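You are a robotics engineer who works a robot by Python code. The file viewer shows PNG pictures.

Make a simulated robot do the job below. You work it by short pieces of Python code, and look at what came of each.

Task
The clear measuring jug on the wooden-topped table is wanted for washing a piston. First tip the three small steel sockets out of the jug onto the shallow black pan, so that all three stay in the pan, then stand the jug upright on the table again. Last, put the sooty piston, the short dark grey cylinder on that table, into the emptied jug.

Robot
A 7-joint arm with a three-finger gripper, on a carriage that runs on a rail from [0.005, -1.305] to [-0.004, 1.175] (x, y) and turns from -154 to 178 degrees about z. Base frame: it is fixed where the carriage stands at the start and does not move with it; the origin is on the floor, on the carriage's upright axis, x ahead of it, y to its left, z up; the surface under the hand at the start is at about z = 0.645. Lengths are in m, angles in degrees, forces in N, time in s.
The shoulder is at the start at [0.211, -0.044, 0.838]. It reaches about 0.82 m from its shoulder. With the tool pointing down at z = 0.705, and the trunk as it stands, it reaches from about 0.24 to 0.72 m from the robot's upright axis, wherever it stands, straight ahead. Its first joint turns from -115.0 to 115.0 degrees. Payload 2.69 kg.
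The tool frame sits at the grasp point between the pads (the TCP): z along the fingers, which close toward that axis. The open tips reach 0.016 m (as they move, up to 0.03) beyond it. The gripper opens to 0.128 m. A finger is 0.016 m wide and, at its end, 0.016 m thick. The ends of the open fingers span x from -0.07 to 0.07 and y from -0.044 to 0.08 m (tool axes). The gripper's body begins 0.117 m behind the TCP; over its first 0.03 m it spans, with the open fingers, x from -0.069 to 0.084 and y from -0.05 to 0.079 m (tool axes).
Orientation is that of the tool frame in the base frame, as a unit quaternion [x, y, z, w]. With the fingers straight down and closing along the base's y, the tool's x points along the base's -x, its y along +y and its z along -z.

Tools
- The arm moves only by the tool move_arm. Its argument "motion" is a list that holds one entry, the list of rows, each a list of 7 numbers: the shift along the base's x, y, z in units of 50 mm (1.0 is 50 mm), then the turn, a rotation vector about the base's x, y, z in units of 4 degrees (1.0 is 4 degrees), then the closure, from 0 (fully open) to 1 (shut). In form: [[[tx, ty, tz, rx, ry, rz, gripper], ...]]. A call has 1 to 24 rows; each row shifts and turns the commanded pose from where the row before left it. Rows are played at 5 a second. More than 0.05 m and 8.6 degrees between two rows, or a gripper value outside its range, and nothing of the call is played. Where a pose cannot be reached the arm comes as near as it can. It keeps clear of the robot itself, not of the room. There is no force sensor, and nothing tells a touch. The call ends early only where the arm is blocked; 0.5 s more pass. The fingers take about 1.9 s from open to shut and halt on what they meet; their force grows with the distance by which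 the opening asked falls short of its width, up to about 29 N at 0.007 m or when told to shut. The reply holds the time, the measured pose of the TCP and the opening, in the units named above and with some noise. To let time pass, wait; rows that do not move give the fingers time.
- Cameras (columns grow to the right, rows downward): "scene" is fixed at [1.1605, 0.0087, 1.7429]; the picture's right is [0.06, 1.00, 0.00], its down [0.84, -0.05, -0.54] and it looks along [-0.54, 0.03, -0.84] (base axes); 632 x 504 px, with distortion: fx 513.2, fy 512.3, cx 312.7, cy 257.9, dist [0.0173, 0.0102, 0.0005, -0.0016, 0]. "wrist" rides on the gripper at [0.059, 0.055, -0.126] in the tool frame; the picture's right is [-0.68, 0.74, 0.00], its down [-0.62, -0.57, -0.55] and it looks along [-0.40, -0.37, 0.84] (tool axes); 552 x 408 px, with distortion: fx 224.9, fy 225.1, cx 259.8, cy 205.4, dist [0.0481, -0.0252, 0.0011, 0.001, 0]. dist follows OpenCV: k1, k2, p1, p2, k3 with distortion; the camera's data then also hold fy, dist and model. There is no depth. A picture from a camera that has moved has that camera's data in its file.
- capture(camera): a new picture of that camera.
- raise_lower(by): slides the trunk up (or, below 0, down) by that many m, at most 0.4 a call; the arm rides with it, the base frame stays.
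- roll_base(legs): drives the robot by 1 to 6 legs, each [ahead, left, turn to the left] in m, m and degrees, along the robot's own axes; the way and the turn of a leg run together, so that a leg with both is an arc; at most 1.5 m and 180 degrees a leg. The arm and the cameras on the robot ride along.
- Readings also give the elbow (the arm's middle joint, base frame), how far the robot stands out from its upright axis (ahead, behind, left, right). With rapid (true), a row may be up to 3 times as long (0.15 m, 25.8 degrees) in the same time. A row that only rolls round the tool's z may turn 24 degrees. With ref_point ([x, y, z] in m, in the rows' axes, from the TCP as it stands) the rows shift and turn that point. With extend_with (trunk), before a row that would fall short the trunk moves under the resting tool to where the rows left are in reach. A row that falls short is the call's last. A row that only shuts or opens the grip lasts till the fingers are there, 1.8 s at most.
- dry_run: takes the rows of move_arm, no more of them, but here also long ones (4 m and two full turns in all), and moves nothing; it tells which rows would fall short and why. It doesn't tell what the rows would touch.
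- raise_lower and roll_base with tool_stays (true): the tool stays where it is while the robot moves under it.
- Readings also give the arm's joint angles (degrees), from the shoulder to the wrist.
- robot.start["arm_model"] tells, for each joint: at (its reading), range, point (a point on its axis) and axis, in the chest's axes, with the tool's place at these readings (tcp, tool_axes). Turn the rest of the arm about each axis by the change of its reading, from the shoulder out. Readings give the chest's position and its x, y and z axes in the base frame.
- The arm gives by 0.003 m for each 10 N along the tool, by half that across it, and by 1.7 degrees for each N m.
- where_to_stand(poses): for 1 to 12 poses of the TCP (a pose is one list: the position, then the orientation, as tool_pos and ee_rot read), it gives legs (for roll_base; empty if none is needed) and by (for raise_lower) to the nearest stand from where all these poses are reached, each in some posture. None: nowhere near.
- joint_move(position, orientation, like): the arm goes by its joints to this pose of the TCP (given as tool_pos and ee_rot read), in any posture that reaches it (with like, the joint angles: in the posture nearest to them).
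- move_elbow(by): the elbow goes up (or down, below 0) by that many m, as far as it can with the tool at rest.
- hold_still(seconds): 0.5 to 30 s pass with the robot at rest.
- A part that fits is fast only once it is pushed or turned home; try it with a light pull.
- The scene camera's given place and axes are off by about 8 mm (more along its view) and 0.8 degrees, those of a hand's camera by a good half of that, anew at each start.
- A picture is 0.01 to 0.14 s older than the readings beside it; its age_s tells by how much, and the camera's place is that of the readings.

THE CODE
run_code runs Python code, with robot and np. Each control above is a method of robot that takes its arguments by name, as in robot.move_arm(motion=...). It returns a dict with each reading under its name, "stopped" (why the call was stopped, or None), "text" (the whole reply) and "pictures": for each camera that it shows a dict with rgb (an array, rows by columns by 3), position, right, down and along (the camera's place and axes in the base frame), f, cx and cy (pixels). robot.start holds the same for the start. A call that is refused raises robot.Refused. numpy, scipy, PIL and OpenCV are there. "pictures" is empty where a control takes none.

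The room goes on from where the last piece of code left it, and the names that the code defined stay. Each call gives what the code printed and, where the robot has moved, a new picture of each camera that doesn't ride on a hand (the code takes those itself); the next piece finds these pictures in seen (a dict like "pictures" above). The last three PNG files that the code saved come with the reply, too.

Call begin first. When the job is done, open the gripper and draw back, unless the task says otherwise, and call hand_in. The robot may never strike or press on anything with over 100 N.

Request:
begin()

```text
The code runs in /workdir/runs/start0.
t: 0.0
tool_pos: [0.4683, 0.0973, 0.8449]
ee_rot: [0.0, 1.0, 0.0, 0.001]
gripper_width: 0.128
joint angles: [16.4, -45.1, 5.0, 97.4, -27.7, 92.7, 1.0]
elbow: [0.2654, -0.017, 1.1407]
trunk travel left (down, up): [-0.475, 0.515]
robot x, y, heading: [0.0018, -0.0002, -0.1]
stands out: [0.55, 0.218, 1.386, 1.515]
chest position: [-0.0001, -0.0009, 0.8584]
chest axes: [[1.0, 0.0, 0.0], [0.0, 1.0, 0.0], [0.0, 0.0, 1.0]]
at 0 s; pictures: scene
```

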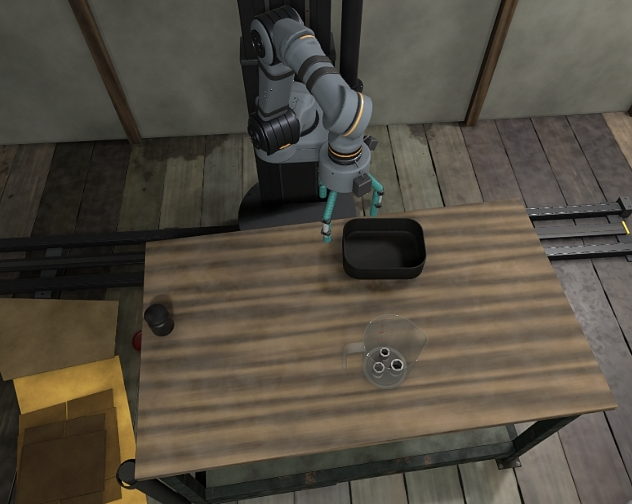

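```python
from PIL import Image
import cv2
print({k:(v if k!='pictures' else None) for k,v in robot.start.items()})
s=robot.capture(camera='scene'); w=robot.capture(camera='wrist')
for r in (s,w):
    for k,p in r['pictures'].items():
        print(k,{a:b for a,b in p.items() if a!='rgb'})
S0=s['pictures']['scene']; W0=w['pictures']['wrist']
Image.fromarray(S0['rgb']).resize((1896,1512),Image.LANCZOS).save('s0.png')
Image.fromarray(W0['rgb']).resize((1104,816),Image.LANCZOS).save('w0.png')
Image.fromarray(S0['rgb'][200:410,310:460]).resize((900,1260),Image.LANCZOS).save('c0.png')
```

```text
{'stopped': None, 'text': 't: 0.0\ntool_pos: [0.4683, 0.0973, 0.8449]\nee_rot: [0.0, 1.0, 0.0, 0.001]\ngripper_width: 0.128\njoint angles: [16.4, -45.1, 5.0, 97.4, -27.7, 92.7, 1.0]\nelbow: [0.2654, -0.017, 1.1407]\ntrunk travel left (down, up): [-0.475, 0.515]\nrobot x, y, heading: [0.0018, -0.0002, -0.1]\nstands out: [0.55, 0.218, 1.386, 1.515]\nchest position: [-0.0001, -0.0009, 0.8584]\nchest axes: [[1.0, 0.0, 0.0], [0.0, 1.0, 0.0], [0.0, 0.0, 1.0]]', 't': 0.0, 'tool_pos': [0.4683, 0.0973, 0.8449], 'ee_rot': [0.0, 1.0, 0.0, 0.001], 'gripper_width': 0.128, 'joint angles': [16.4, -45.1, 5.0, 97.4, -27.7, 92.7, 1.0], 'elbow': [0.2654, -0.017, 1.1407], 'trunk travel left (down, up)': [-0.475, 0.515], 'robot x, y, heading': [0.0018, -0.0002, -0.1], 'stands out': [0.55, 0.218, 1.386, 1.515], 'chest position': [-0.0001, -0.0009, 0.8584], 'chest axes': [[1.0, 0.0, 0.0], [0.0, 1.0, 0.0], [0.0, 0.0, 1.0]], 'pictures': None, 'arm_model': {'at': [16.4, -45.11, 5.02, 97.38, -27.67, 92.71, 1.04], 'range': [[-112.0, 112.0], [-135.0, 135.0], [-18.0, 155.0], [2.0, 147.0], [-164.0, 164.0], [-164.0, 164.0], [-172.0, 172.0]], 'point': [[0.06, 0.0, -0.1], [0.2106, -0.0443, -0.02], [0.2106, -0.0443,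 0.0], [0.2633, -0.0155, 0.283], [0.3338, 0.0232, 0.3013], [0.4696, 0.0975, 0.2673], [0.4696, 0.0975, 0.1973]], 'axis': [[0.0, 0.0, -1.0], [0.0, 0.0, -1.0], [-0.4804, 0.8771, 0.0], [-0.4804, 0.8771, 0.0], [0.8566, 0.4692, -0.2147], [-0.0157, 0.8658, -0.5002], [0.0, 0.0, -1.0]], 'slides': [False, False, False, False, False, False, False], 'tcp': [0.4696, 0.0975, -0.0127], 'tool_axes': [[-1.0, 0.0001, 0.0], [0.0001, 1.0, 0.0], [0.0, 0.0, -1.0]]}}
scene {'position': array([1.1605, 0.0087, 1.7429]), 'right': array([0.0572, 0.9984, 0.    ]), 'down': array([ 0.8378, -0.048 , -0.5438]), 'along': array([-0.5429,  0.0311, -0.8392]), 'f': 513.2, 'cx': 312.7, 'cy': 257.9, 'fy': 512.3, 'dist': array([ 0.0173,  0.0102,  0.0005, -0.0016,  0.    ]), 'model': 'radial', 'age_s': 0.095}
wrist {'position': array([0.4107, 0.1526, 0.9717]), 'right': array([6.769e-01, 7.361e-01, 3.000e-04]), 'down': array([ 0.6151, -0.566 ,  0.549 ]), 'along': array([ 0.4043, -0.3713, -0.8359]), 'f': 224.9, 'cx': 259.8, 'cy': 205.4, 'fy': 225.1, 'dist': array([ 0.0481, -0.0252,  0.0011,  0.001 ,  0.    ]), 'model': 'radial', 'age_s': 0.029}
at 0 s; pictures: s0.png, w0.png, c0.png
```

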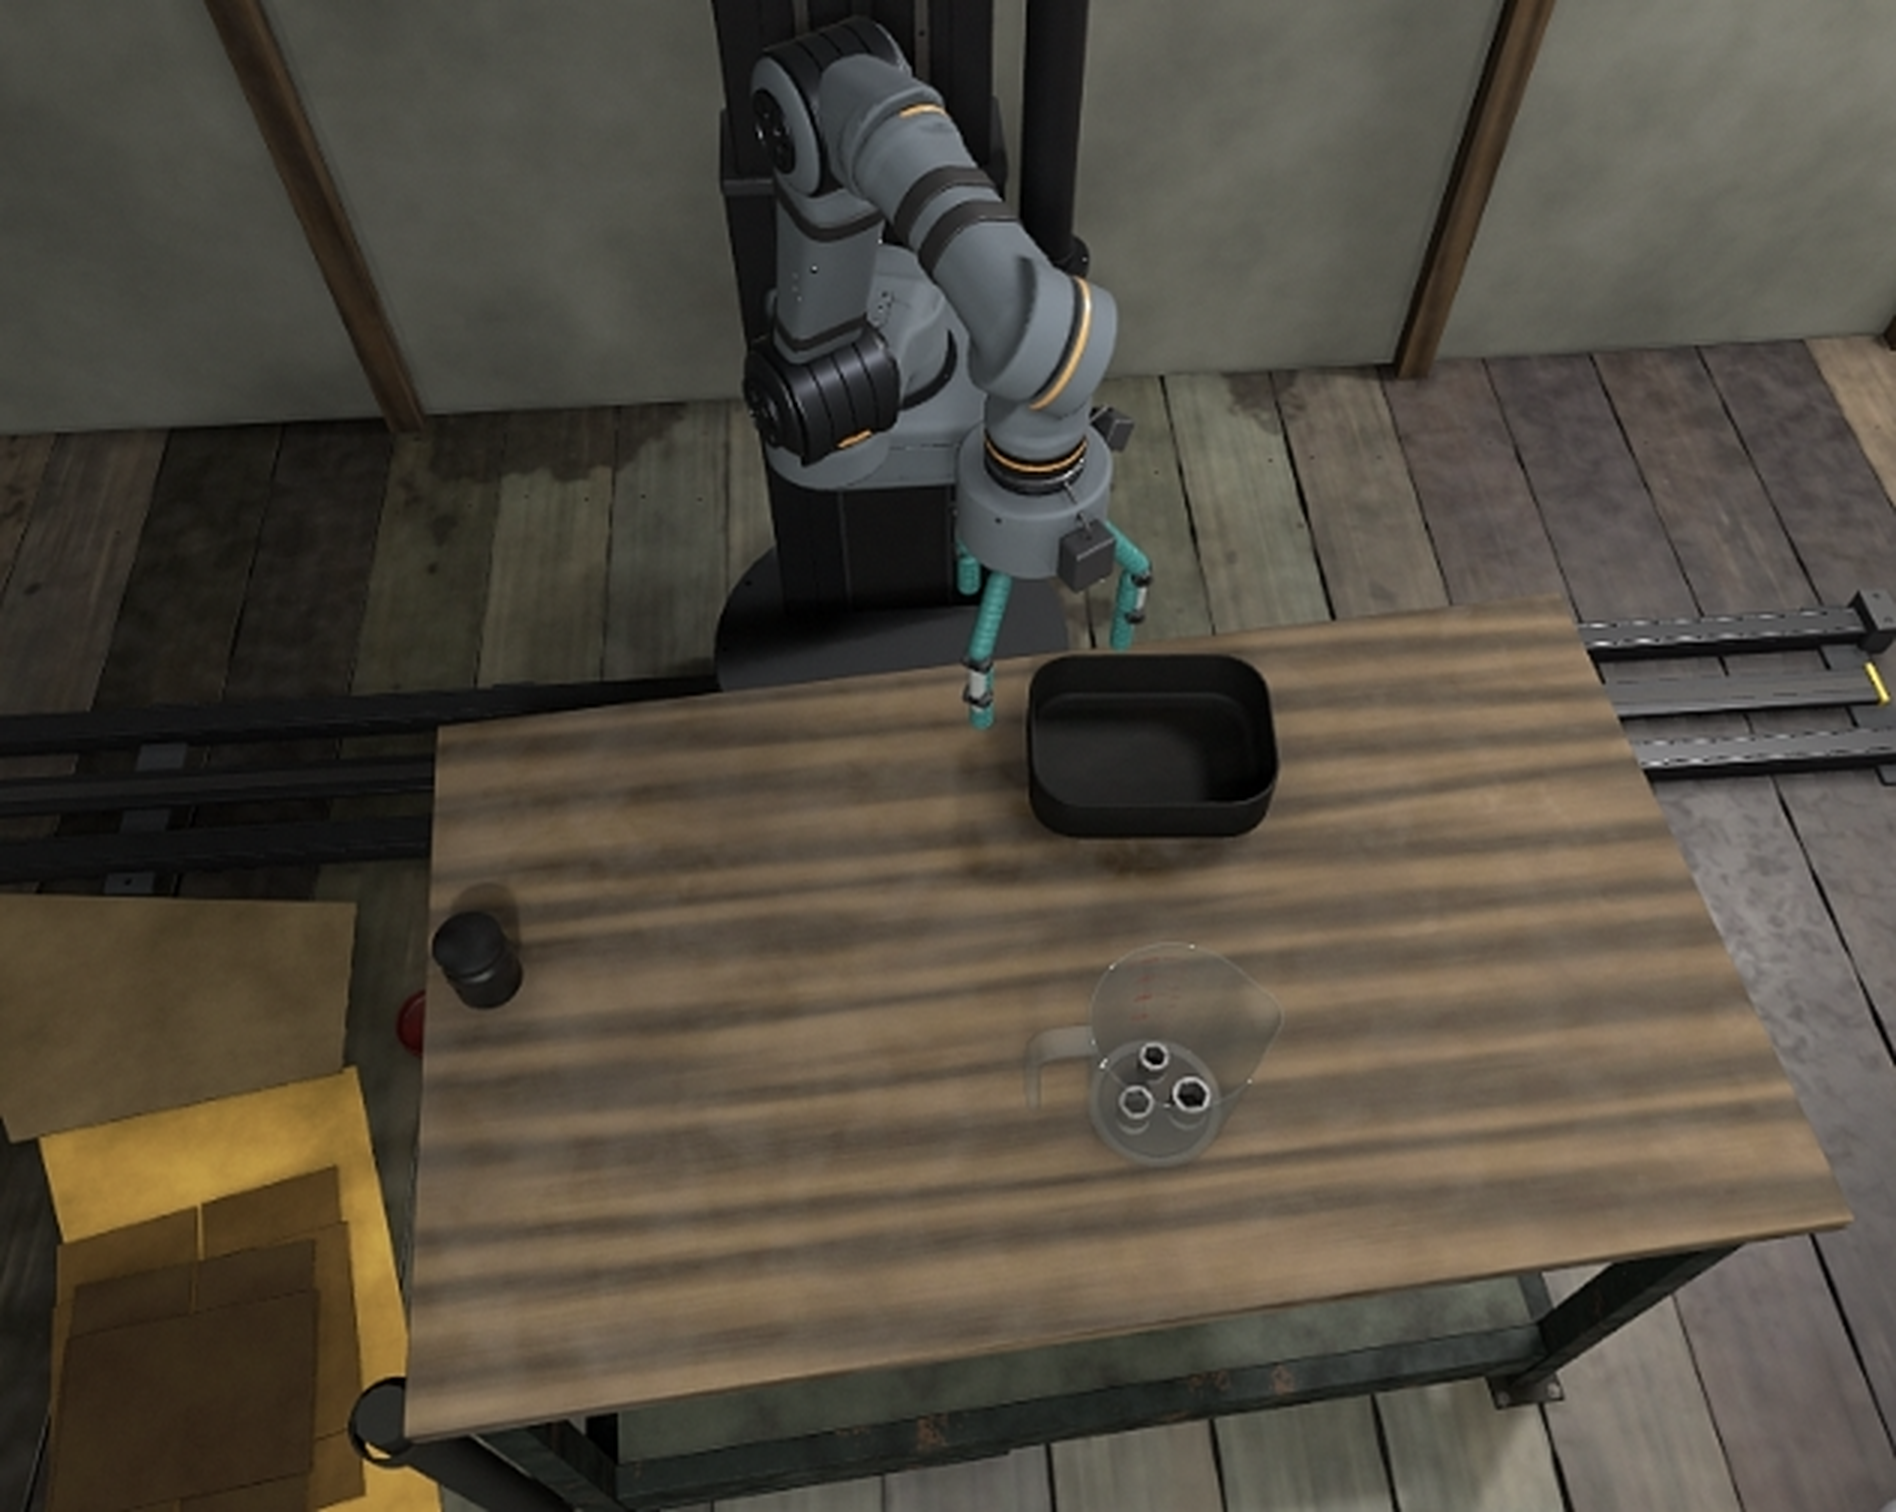

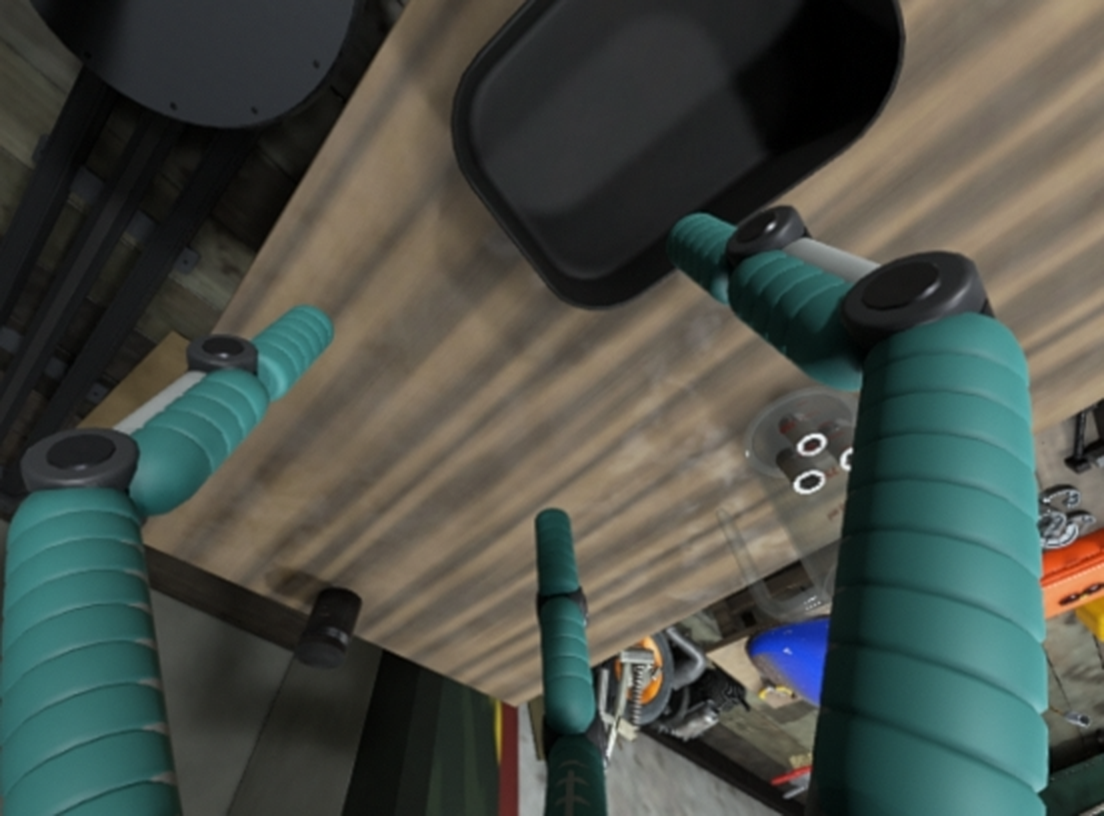

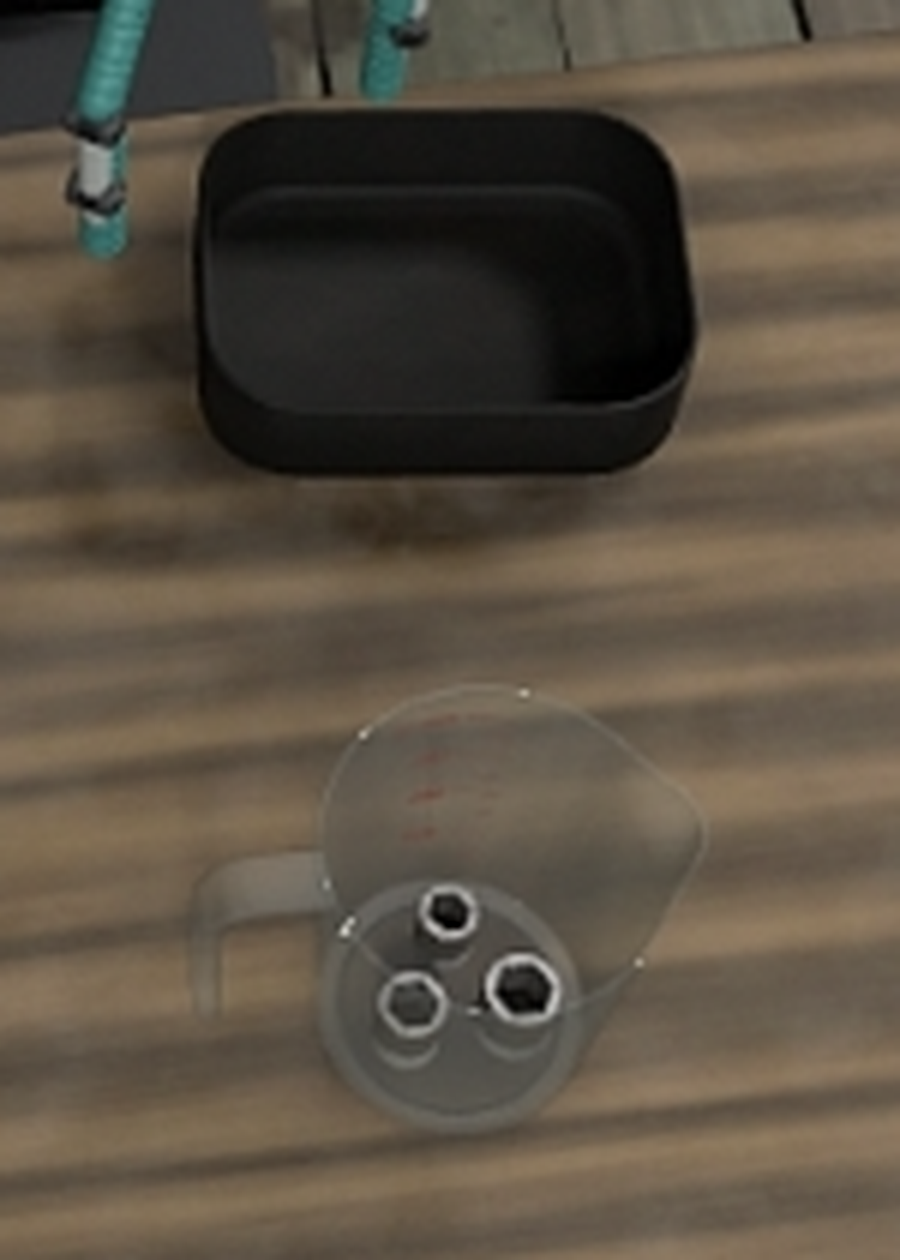

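```python
from scipy.spatial.transform import Rotation as Rot
from scipy.optimize import least_squares
np.set_printoptions(precision=4,suppress=True)
def KK(c): return np.array([[c['f'],0,c['cx']],[0,c.get('fy',c['f']),c['cy']],[0,0,1.]])
def CR(c): return np.array([c['right'],c['down'],c['along']],float)
def ray(c,u,v):
    n=cv2.undistortPoints(np.array([[[u,v]]],float),KK(c),np.array(c['dist'],float))[0,0]
    d=CR(c).T@np.array([n[0],n[1],1]); return np.array(c['position'],float),d/np.linalg.norm(d)
def onz(c,u,v,z):
    o,d=ray(c,u,v); return o+d*(z-o[2])/d[2]
def proj(c,P):
    P=np.atleast_2d(np.array(P,float)); X=(P-np.array(c['position']))@CR(c).T
    return cv2.projectPoints(X,np.zeros(3),np.zeros(3),KK(c),np.array(c['dist'],float))[0][:,0]
def tri(obs):
    A=np.zeros((3,3));b=np.zeros(3);rs=[]
    for c,u,v in obs:
        o,d=ray(c,u,v);M=np.eye(3)-np.outer(d,d);A+=M;b+=M@o;rs.append((o,M))
    p=np.linalg.solve(A,b); return p,[np.linalg.norm(M@(p-o)) for o,M in rs]
def cp(u,v): return (310+(u+.5)/6-.5,200+(v+.5)/6-.5)
def sp(u,v): return ((u+.5)/3-.5,(v+.5)/3-.5)
def wp(u,v): return ((u+.5)/2-.5,(v+.5)/2-.5)
print('sockets')
print(tri([(S0,*cp(448,911)),(W0,*wp(811,444))]))
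print(tri([(S0,*cp(413,1003)),(W0,*wp(809,482))]))
print('piston top',tri([(S0,*sp(468,940)),(W0,*wp(321,651))]))
print('table corner',tri([(S0,*sp(405,1436)),(W0,*wp(513,706))]))
for n,p in dict(tl=(438,727),tr=(1562,595),br=(1853,1218),bl=(405,1436),pist=(487,980)).items(): print(n,onz(S0,*sp(*p),.645))
for n,p in dict(l=(320,1005),r=(583,1005),t=(450,880),b=(455,1133)).items(): print('jug base',n,onz(S0,*cp(*p),.648))
for z in (.76,.78,.80):
  for n,p in dict(l=(322,850),spout=(708,828),t=(480,685),b=(500,1012)).items(): print('jug rim',z,n,onz(S0,*cp(*p),z))
for z in (.69,.70):
  for n,p in dict(l=(198,260),r=(693,260),t=(440,111),b=(440,412)).items(): print('pan rim',z,n,onz(S0,*cp(*p),z))
print(onz(S0,*cp(440,475),.648))
```

```text
sockets
(array([0.7294, 0.1819, 0.6844]), [np.float64(0.008945839245520342), np.float64(0.008945839245520294)])
(array([0.7642, 0.164 , 0.6867]), [np.float64(0.009215552363750091), np.float64(0.00921555236375009)])
piston top (array([ 0.6166, -0.3137,  0.7103]), [np.float64(0.002759230352454139), np.float64(0.0027592303524541033)])
table corner (array([ 0.9448, -0.3407,  0.6448]), [np.float64(0.0095943343469397), np.float64(0.009594334346939477)])
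tl [ 0.3762 -0.3801  0.645 ]
tr [0.2863 0.6317 0.645 ]
br [0.863  0.6777 0.645 ]
bl [ 0.9505 -0.3322  0.645 ]
pist [ 0.6208 -0.3134  0.645 ]
jug base l [0.749  0.1446 0.648 ]
jug base r [0.7545 0.2423 0.648 ]
jug base t [0.7022 0.1996 0.648 ]
jug base b [0.8002 0.1882 0.648 ]
jug rim 0.76 l [0.7356 0.1376 0.76  ]
jug rim 0.76 spout [0.7349 0.2716 0.76  ]
jug rim 0.76 t [0.6758 0.2007 0.76  ]
jug rim 0.76 b [0.7969 0.1904 0.76  ]
jug rim 0.78 l [0.7442 0.135  0.78  ]
jug rim 0.78 spout [0.7436 0.2663 0.78  ]
jug rim 0.78 t [0.6857 0.1967 0.78  ]
jug rim 0.78 b [0.8043 0.1867 0.78  ]
jug rim 0.8 l [0.7529 0.1324 0.8   ]
jug rim 0.8 spout [0.7523 0.2609 0.8   ]
jug rim 0.8 t [0.6956 0.1928 0.8   ]
jug rim 0.8 b [0.8117 0.183  0.8   ]
pan rim 0.69 l [0.4391 0.1246 0.69  ]
pan rim 0.69 r [0.4508 0.3299 0.69  ]
pan rim 0.69 t [0.3675 0.2353 0.69  ]
pan rim 0.69 b [0.5188 0.2152 0.69  ]
pan rim 0.7 l [0.446  0.1235 0.7   ]
pan rim 0.7 r [0.4576 0.3269 0.7   ]
pan rim 0.7 t [0.375  0.2331 0.7   ]
pan rim 0.7 b [0.5249 0.2133 0.7   ]
[0.5237 0.2194 0.648 ]
at 0 s; pictures: none, as the robot has not moved
```

```python
ST={'r':robot.start,'g':0.0}
def upd(r):
    ST['r']=r
    if r.get('stopped'): print('STOPPED',r['stopped'])
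    return r
def pose():
    r=ST['r']; return np.array(r['tool_pos']),Rot.from_quat(r['ee_rot'])
def rows_to(p0,R0,p1,R1,g,step=0.025,ang=6):
    dp=np.array(p1)-p0; rv=(R1*R0.inv()).as_rotvec(degrees=True)
    n=max(1,int(np.ceil(max(np.linalg.norm(dp)/step,np.linalg.norm(rv)/ang))))
    return [[*(dp/n/0.05),*(rv/n/4),g] for _ in range(n)]
def play(rows,**kw):
    for i in range(0,len(rows),24):
        r=upd(robot.move_arm(motion=[[list(map(float,x)) for x in rows[i:i+24]]],**kw))
        if r.get('stopped'): break
    return r
def go(p=None,R=None,g=None,step=0.025,ang=6,**kw):
    p0,R0=pose()
    if g is not None: ST['g']=g
    p=p0 if p is None else np.array(p,float); R=R0 if R is None else R
    r=play(rows_to(p0,R0,p,R,ST['g'],step,ang),**kw)
    p1,R1=pose(); print('at',p1,'err',np.round(p1-p,4),round(np.degrees((R1*R.inv()).magnitude()),2),'w',r['gripper_width'],'q',r['joint angles'])
    return r
def cap(cam='wrist'):
    r=robot.capture(camera=cam); c=r['pictures'][cam]; c['tool']=pose(); return c
def save(c,name,k=2,box=None):
    a=c['rgb'] if box is None else c['rgb'][box[1]:box[3],box[0]:box[2]]
    Image.fromarray(a).resize((a.shape[1]*k,a.shape[0]*k),Image.LANCZOS).save(name)
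RD=Rot.from_quat([0,1,0,0])
def Rz(a): return Rot.from_euler('z',a,degrees=True)
def Ry(a): return Rot.from_euler('y',a,degrees=True)
def Rx(a): return Rot.from_euler('x',a,degrees=True)
W0['tool']=pose(); S0['tool']=pose()
r=upd(robot.raise_lower(by=0.1)); print(r['text'])
r=go([0.62,0.15,0.93],Rz(43)*RD); print(r['text']); print(r['pictures'].keys())
W1=cap(); S1=cap('scene'); save(W1,'w1.png')
```

```text
t: 1.8
tool_pos: [0.4695, 0.097, 0.9462]
ee_rot: [0.0, 1.0, 0.0, 0.001]
gripper_width: 0.128
joint angles: [16.3, -44.9, 5.0, 97.2, -27.8, 93.1, 0.8]
elbow: [0.2664, -0.0127, 1.2388]
trunk travel left (down, up): [-0.575, 0.415]
robot x, y, heading: [0.0018, -0.0002, -0.1]
stands out: [0.55, 0.219, 1.386, 1.515]
chest position: [0.0005, -0.0004, 0.9564]
chest axes: [[1.0, 0.0, 0.0], [0.0, 1.0, 0.0], [0.0, 0.0, 1.0]]
at [0.62   0.149  0.9286] err [ 0.     -0.001  -0.0014] 0.27 w 0.128 q [3.0, -24.5, 37.6, 49.9, -37.3, 113.6, -59.1]
t: 3.8
tool_pos: [0.62, 0.149, 0.9286]
ee_rot: [-0.367, 0.93, 0.001, -0.002]
gripper_width: 0.128
joint angles: [3.0, -24.5, 37.6, 49.9, -37.3, 113.6, -59.1]
elbow: [0.4061, 0.0647, 1.1625]
joints allow a turn about the tool's z of: [230.0, -110.0]
trunk travel left (down, up): [-0.575, 0.415]
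robot x, y, heading: [0.0018, -0.0002, -0.1]
stands out: [0.707, 0.219, 1.386, 1.515]
chest position: [0.0003, -0.0004, 0.9565]
chest axes: [[1.0, 0.0, 0.0003], [0.0, 1.0, 0.0001], [-0.0003, -0.0001, 1.0]]
dict_keys([])
at 4 s; pictures: scene, w1.png
```

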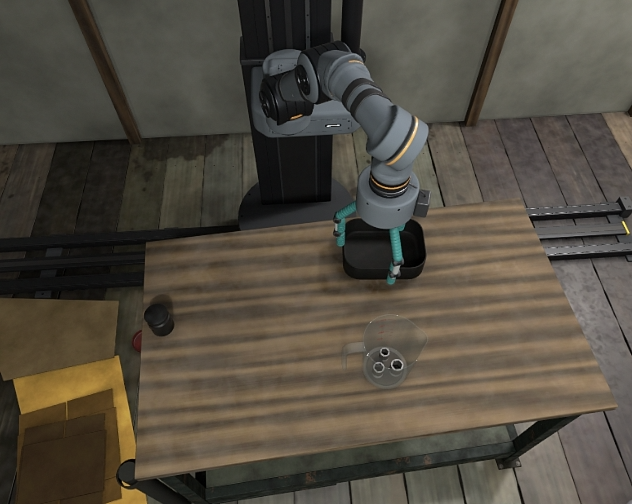

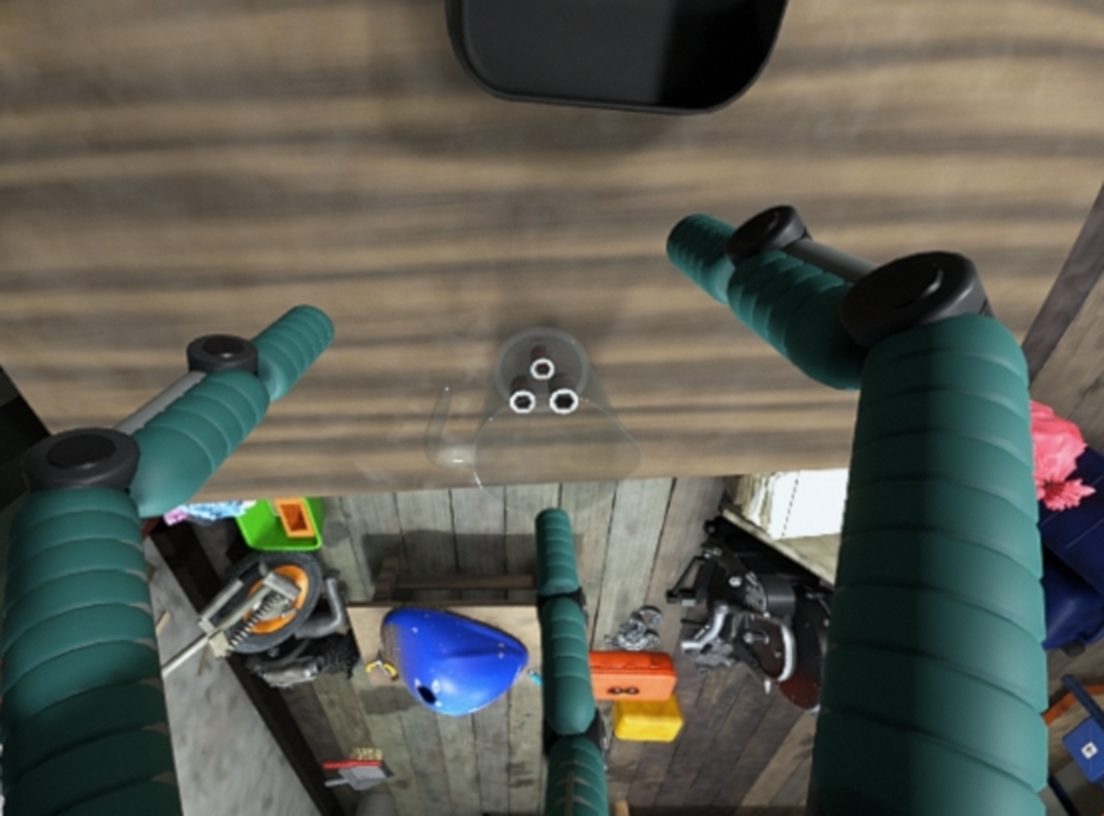

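```python
go([0.66,0.15,0.85],Rz(43)*RD); W2=cap(); S2=cap('scene'); save(W2,'w2.png',4,(150,120,400,340))
go([0.66,0.02,0.82],Rz(90)*RD); W3=cap(); S3=cap('scene'); save(W3,'w3.png',3)
save(S3,'s3.png',4,(230,120,470,410))
```

```text
at [0.6596 0.1511 0.85  ] err [-0.0004  0.0011  0.    ] 0.29 w 0.128 q [4.3, -24.5, 47.9, 48.9, -31.1, 100.1, -53.5]
at [0.6594 0.0199 0.8211] err [-0.0006 -0.0001  0.0011] 0.26 w 0.128 q [20.5, -29.8, 44.2, 63.4, -24.8, 85.8, -105.7]
at 7 s; pictures: scene, w2.png, w3.png, s3.png
```

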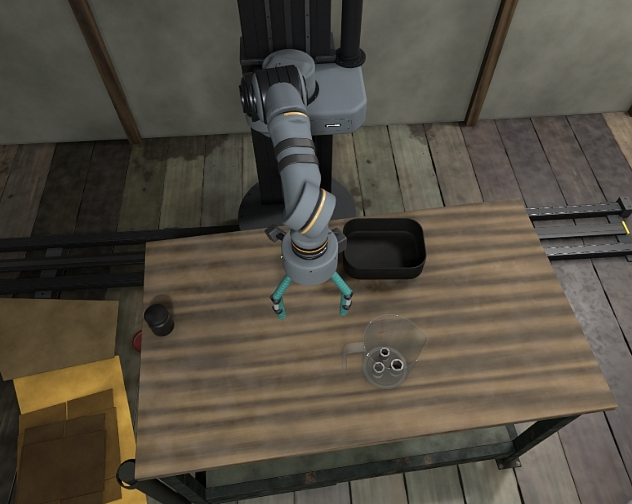

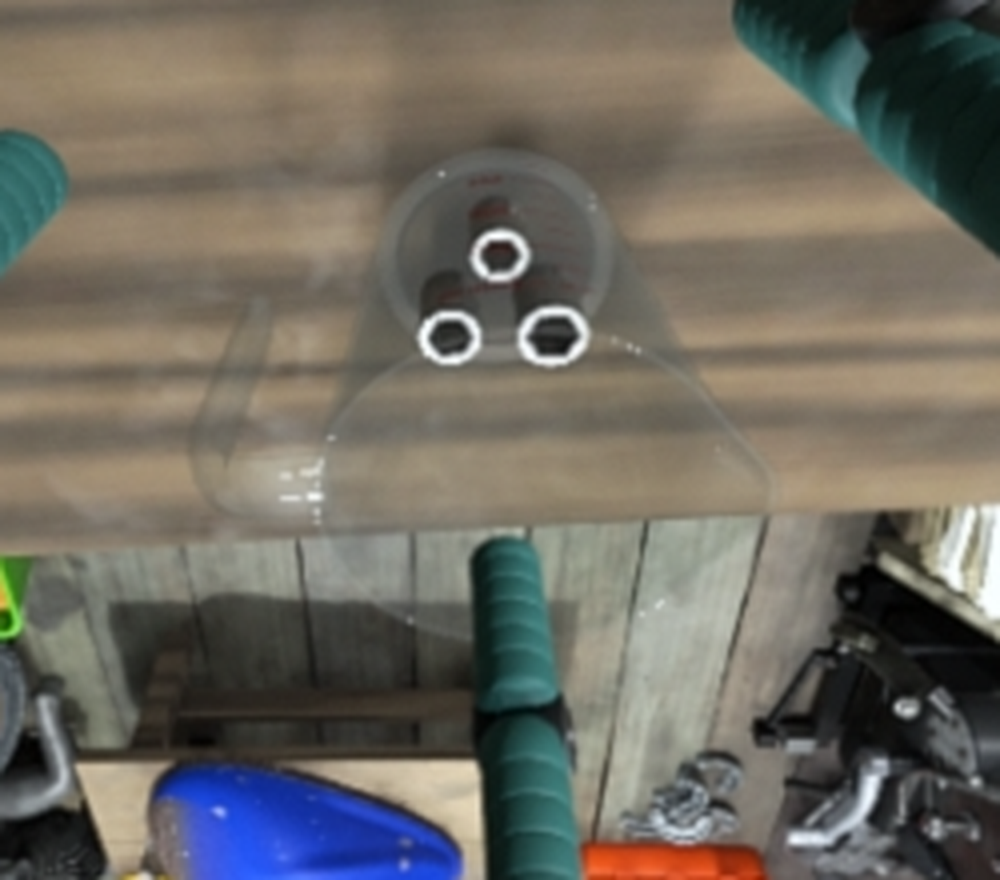

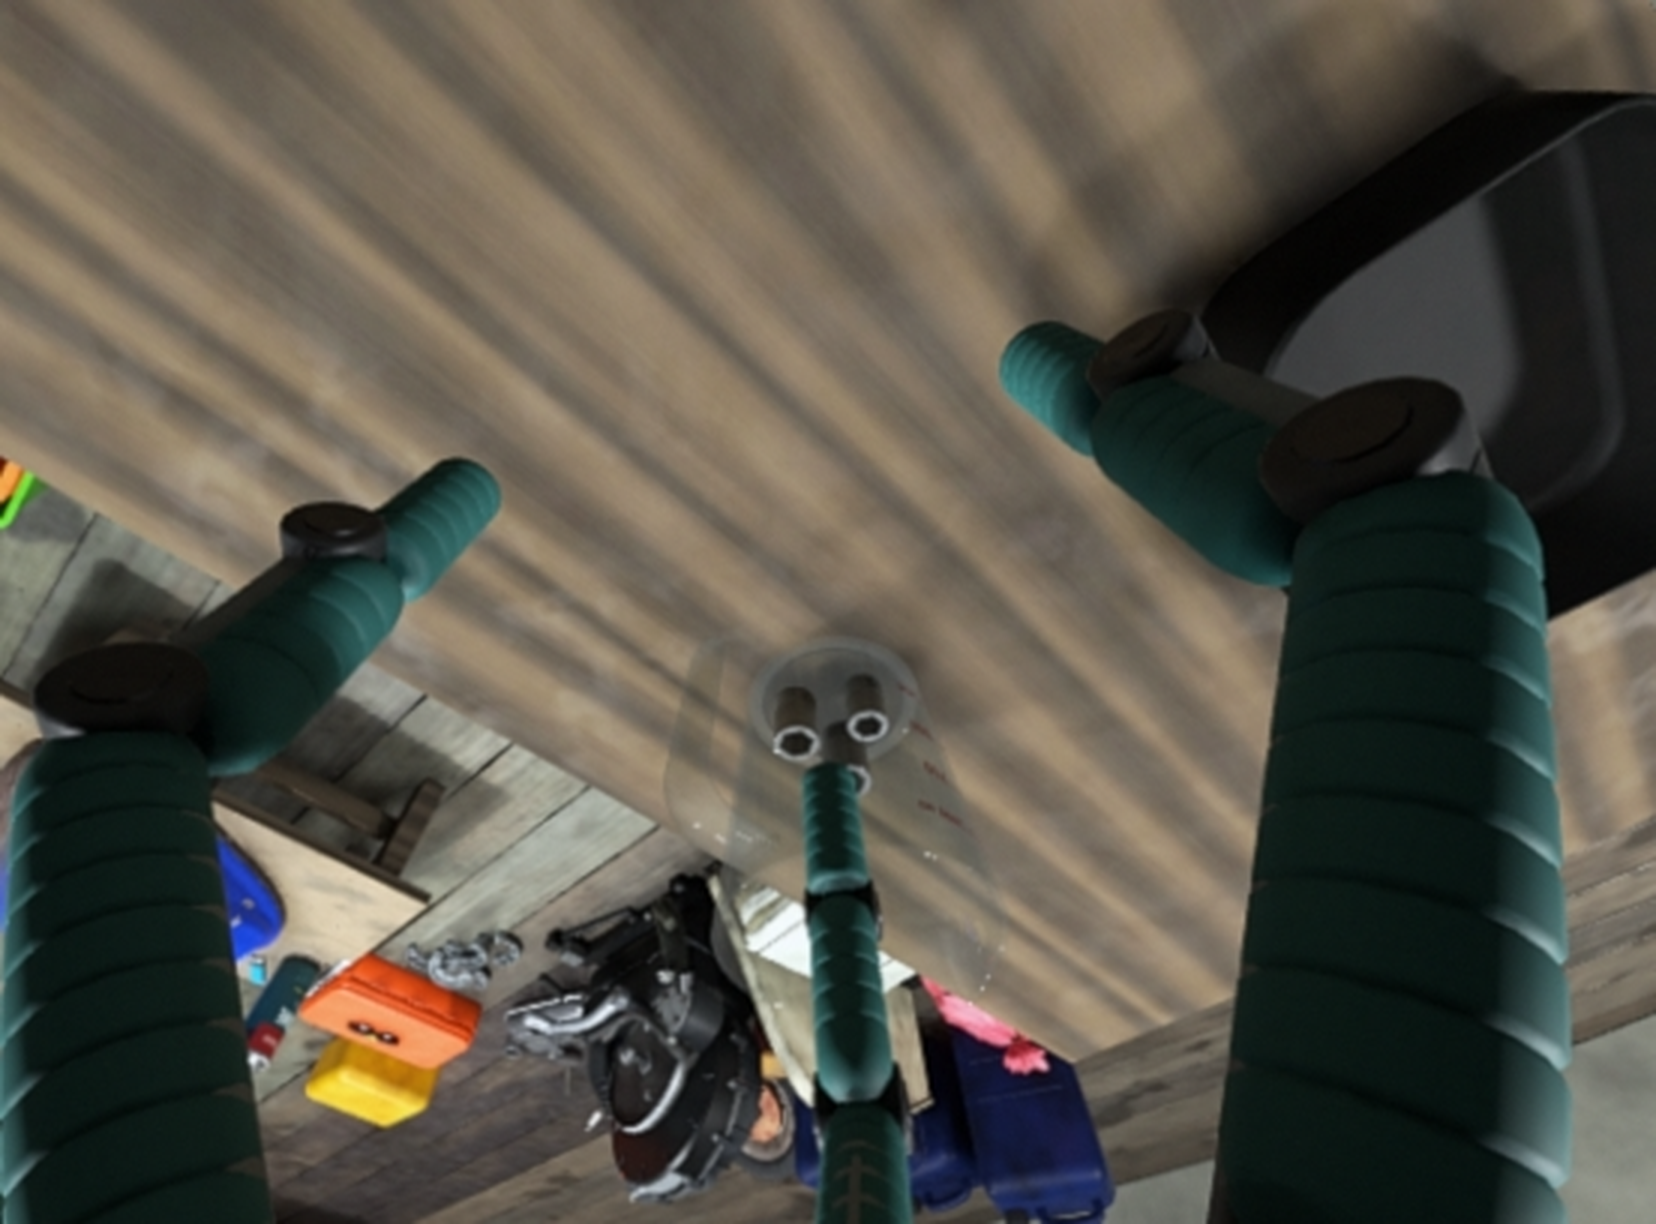

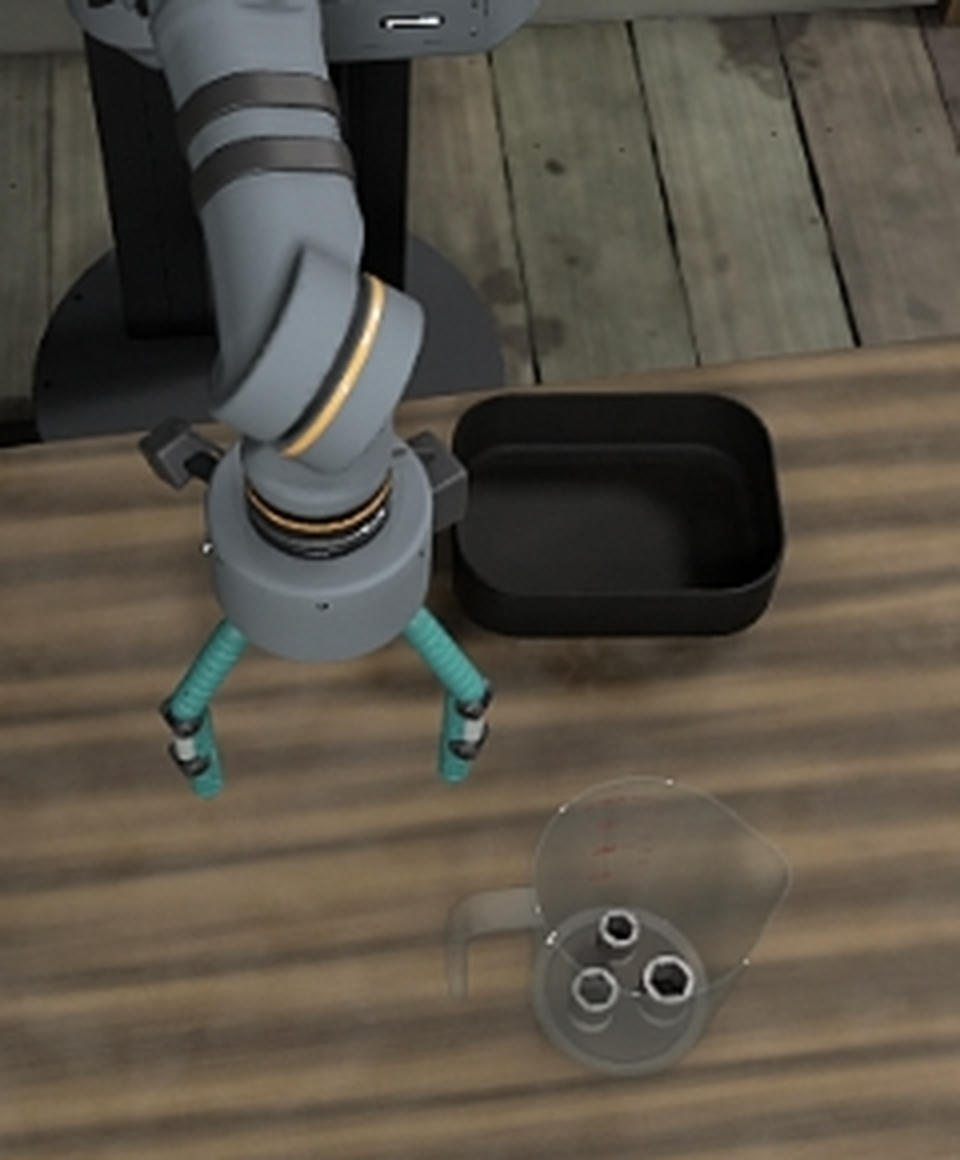

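```python
go([0.62,0.05,0.88],Rz(60)*RD)
go([0.64,0.27,0.87],Rz(-10)*RD); W4=cap(); S4=cap('scene'); save(W4,'w4.png',3)
go([0.62,-0.05,0.86],Rz(-20)*RD)
go([0.60,-0.24,0.80],Rz(-20)*RD); W5=cap(); S5=cap('scene'); save(W5,'w5.png',3)
go([0.55,-0.30,0.80],Rz(60)*RD); W6=cap(); S6=cap('scene'); save(W6,'w6.png',3)
```

```text
at [0.6215 0.0499 0.8797] err [ 0.0015 -0.0001 -0.0003] 0.3 w 0.128 q [19.9, -34.0, 34.6, 67.4, -28.1, 93.4, -73.7]
at [0.6397 0.27   0.8697] err [-0.0003  0.     -0.0003] 0.39 w 0.128 q [-17.1, -10.4, 55.4, 29.1, -39.6, 117.7, -2.3]
at [ 0.6197 -0.0507  0.86  ] err [-0.0003 -0.0007  0.    ] 0.6 w 0.128 q [29.7, -33.0, 33.9, 73.6, -24.5, 85.7, -1.5]
at [ 0.5993 -0.2383  0.8012] err [-0.0007  0.0017  0.0012] 0.41 w 0.128 q [41.6, -24.1, 41.9, 73.1, -22.1, 76.9, -18.8]
at [ 0.5494 -0.3004  0.7992] err [-0.0006 -0.0004 -0.0008] 0.34 w 0.128 q [56.2, -33.1, 40.6, 76.5, -20.4, 74.0, -104.1]
at 20 s; pictures: scene, w4.png, w5.png, w6.png
```

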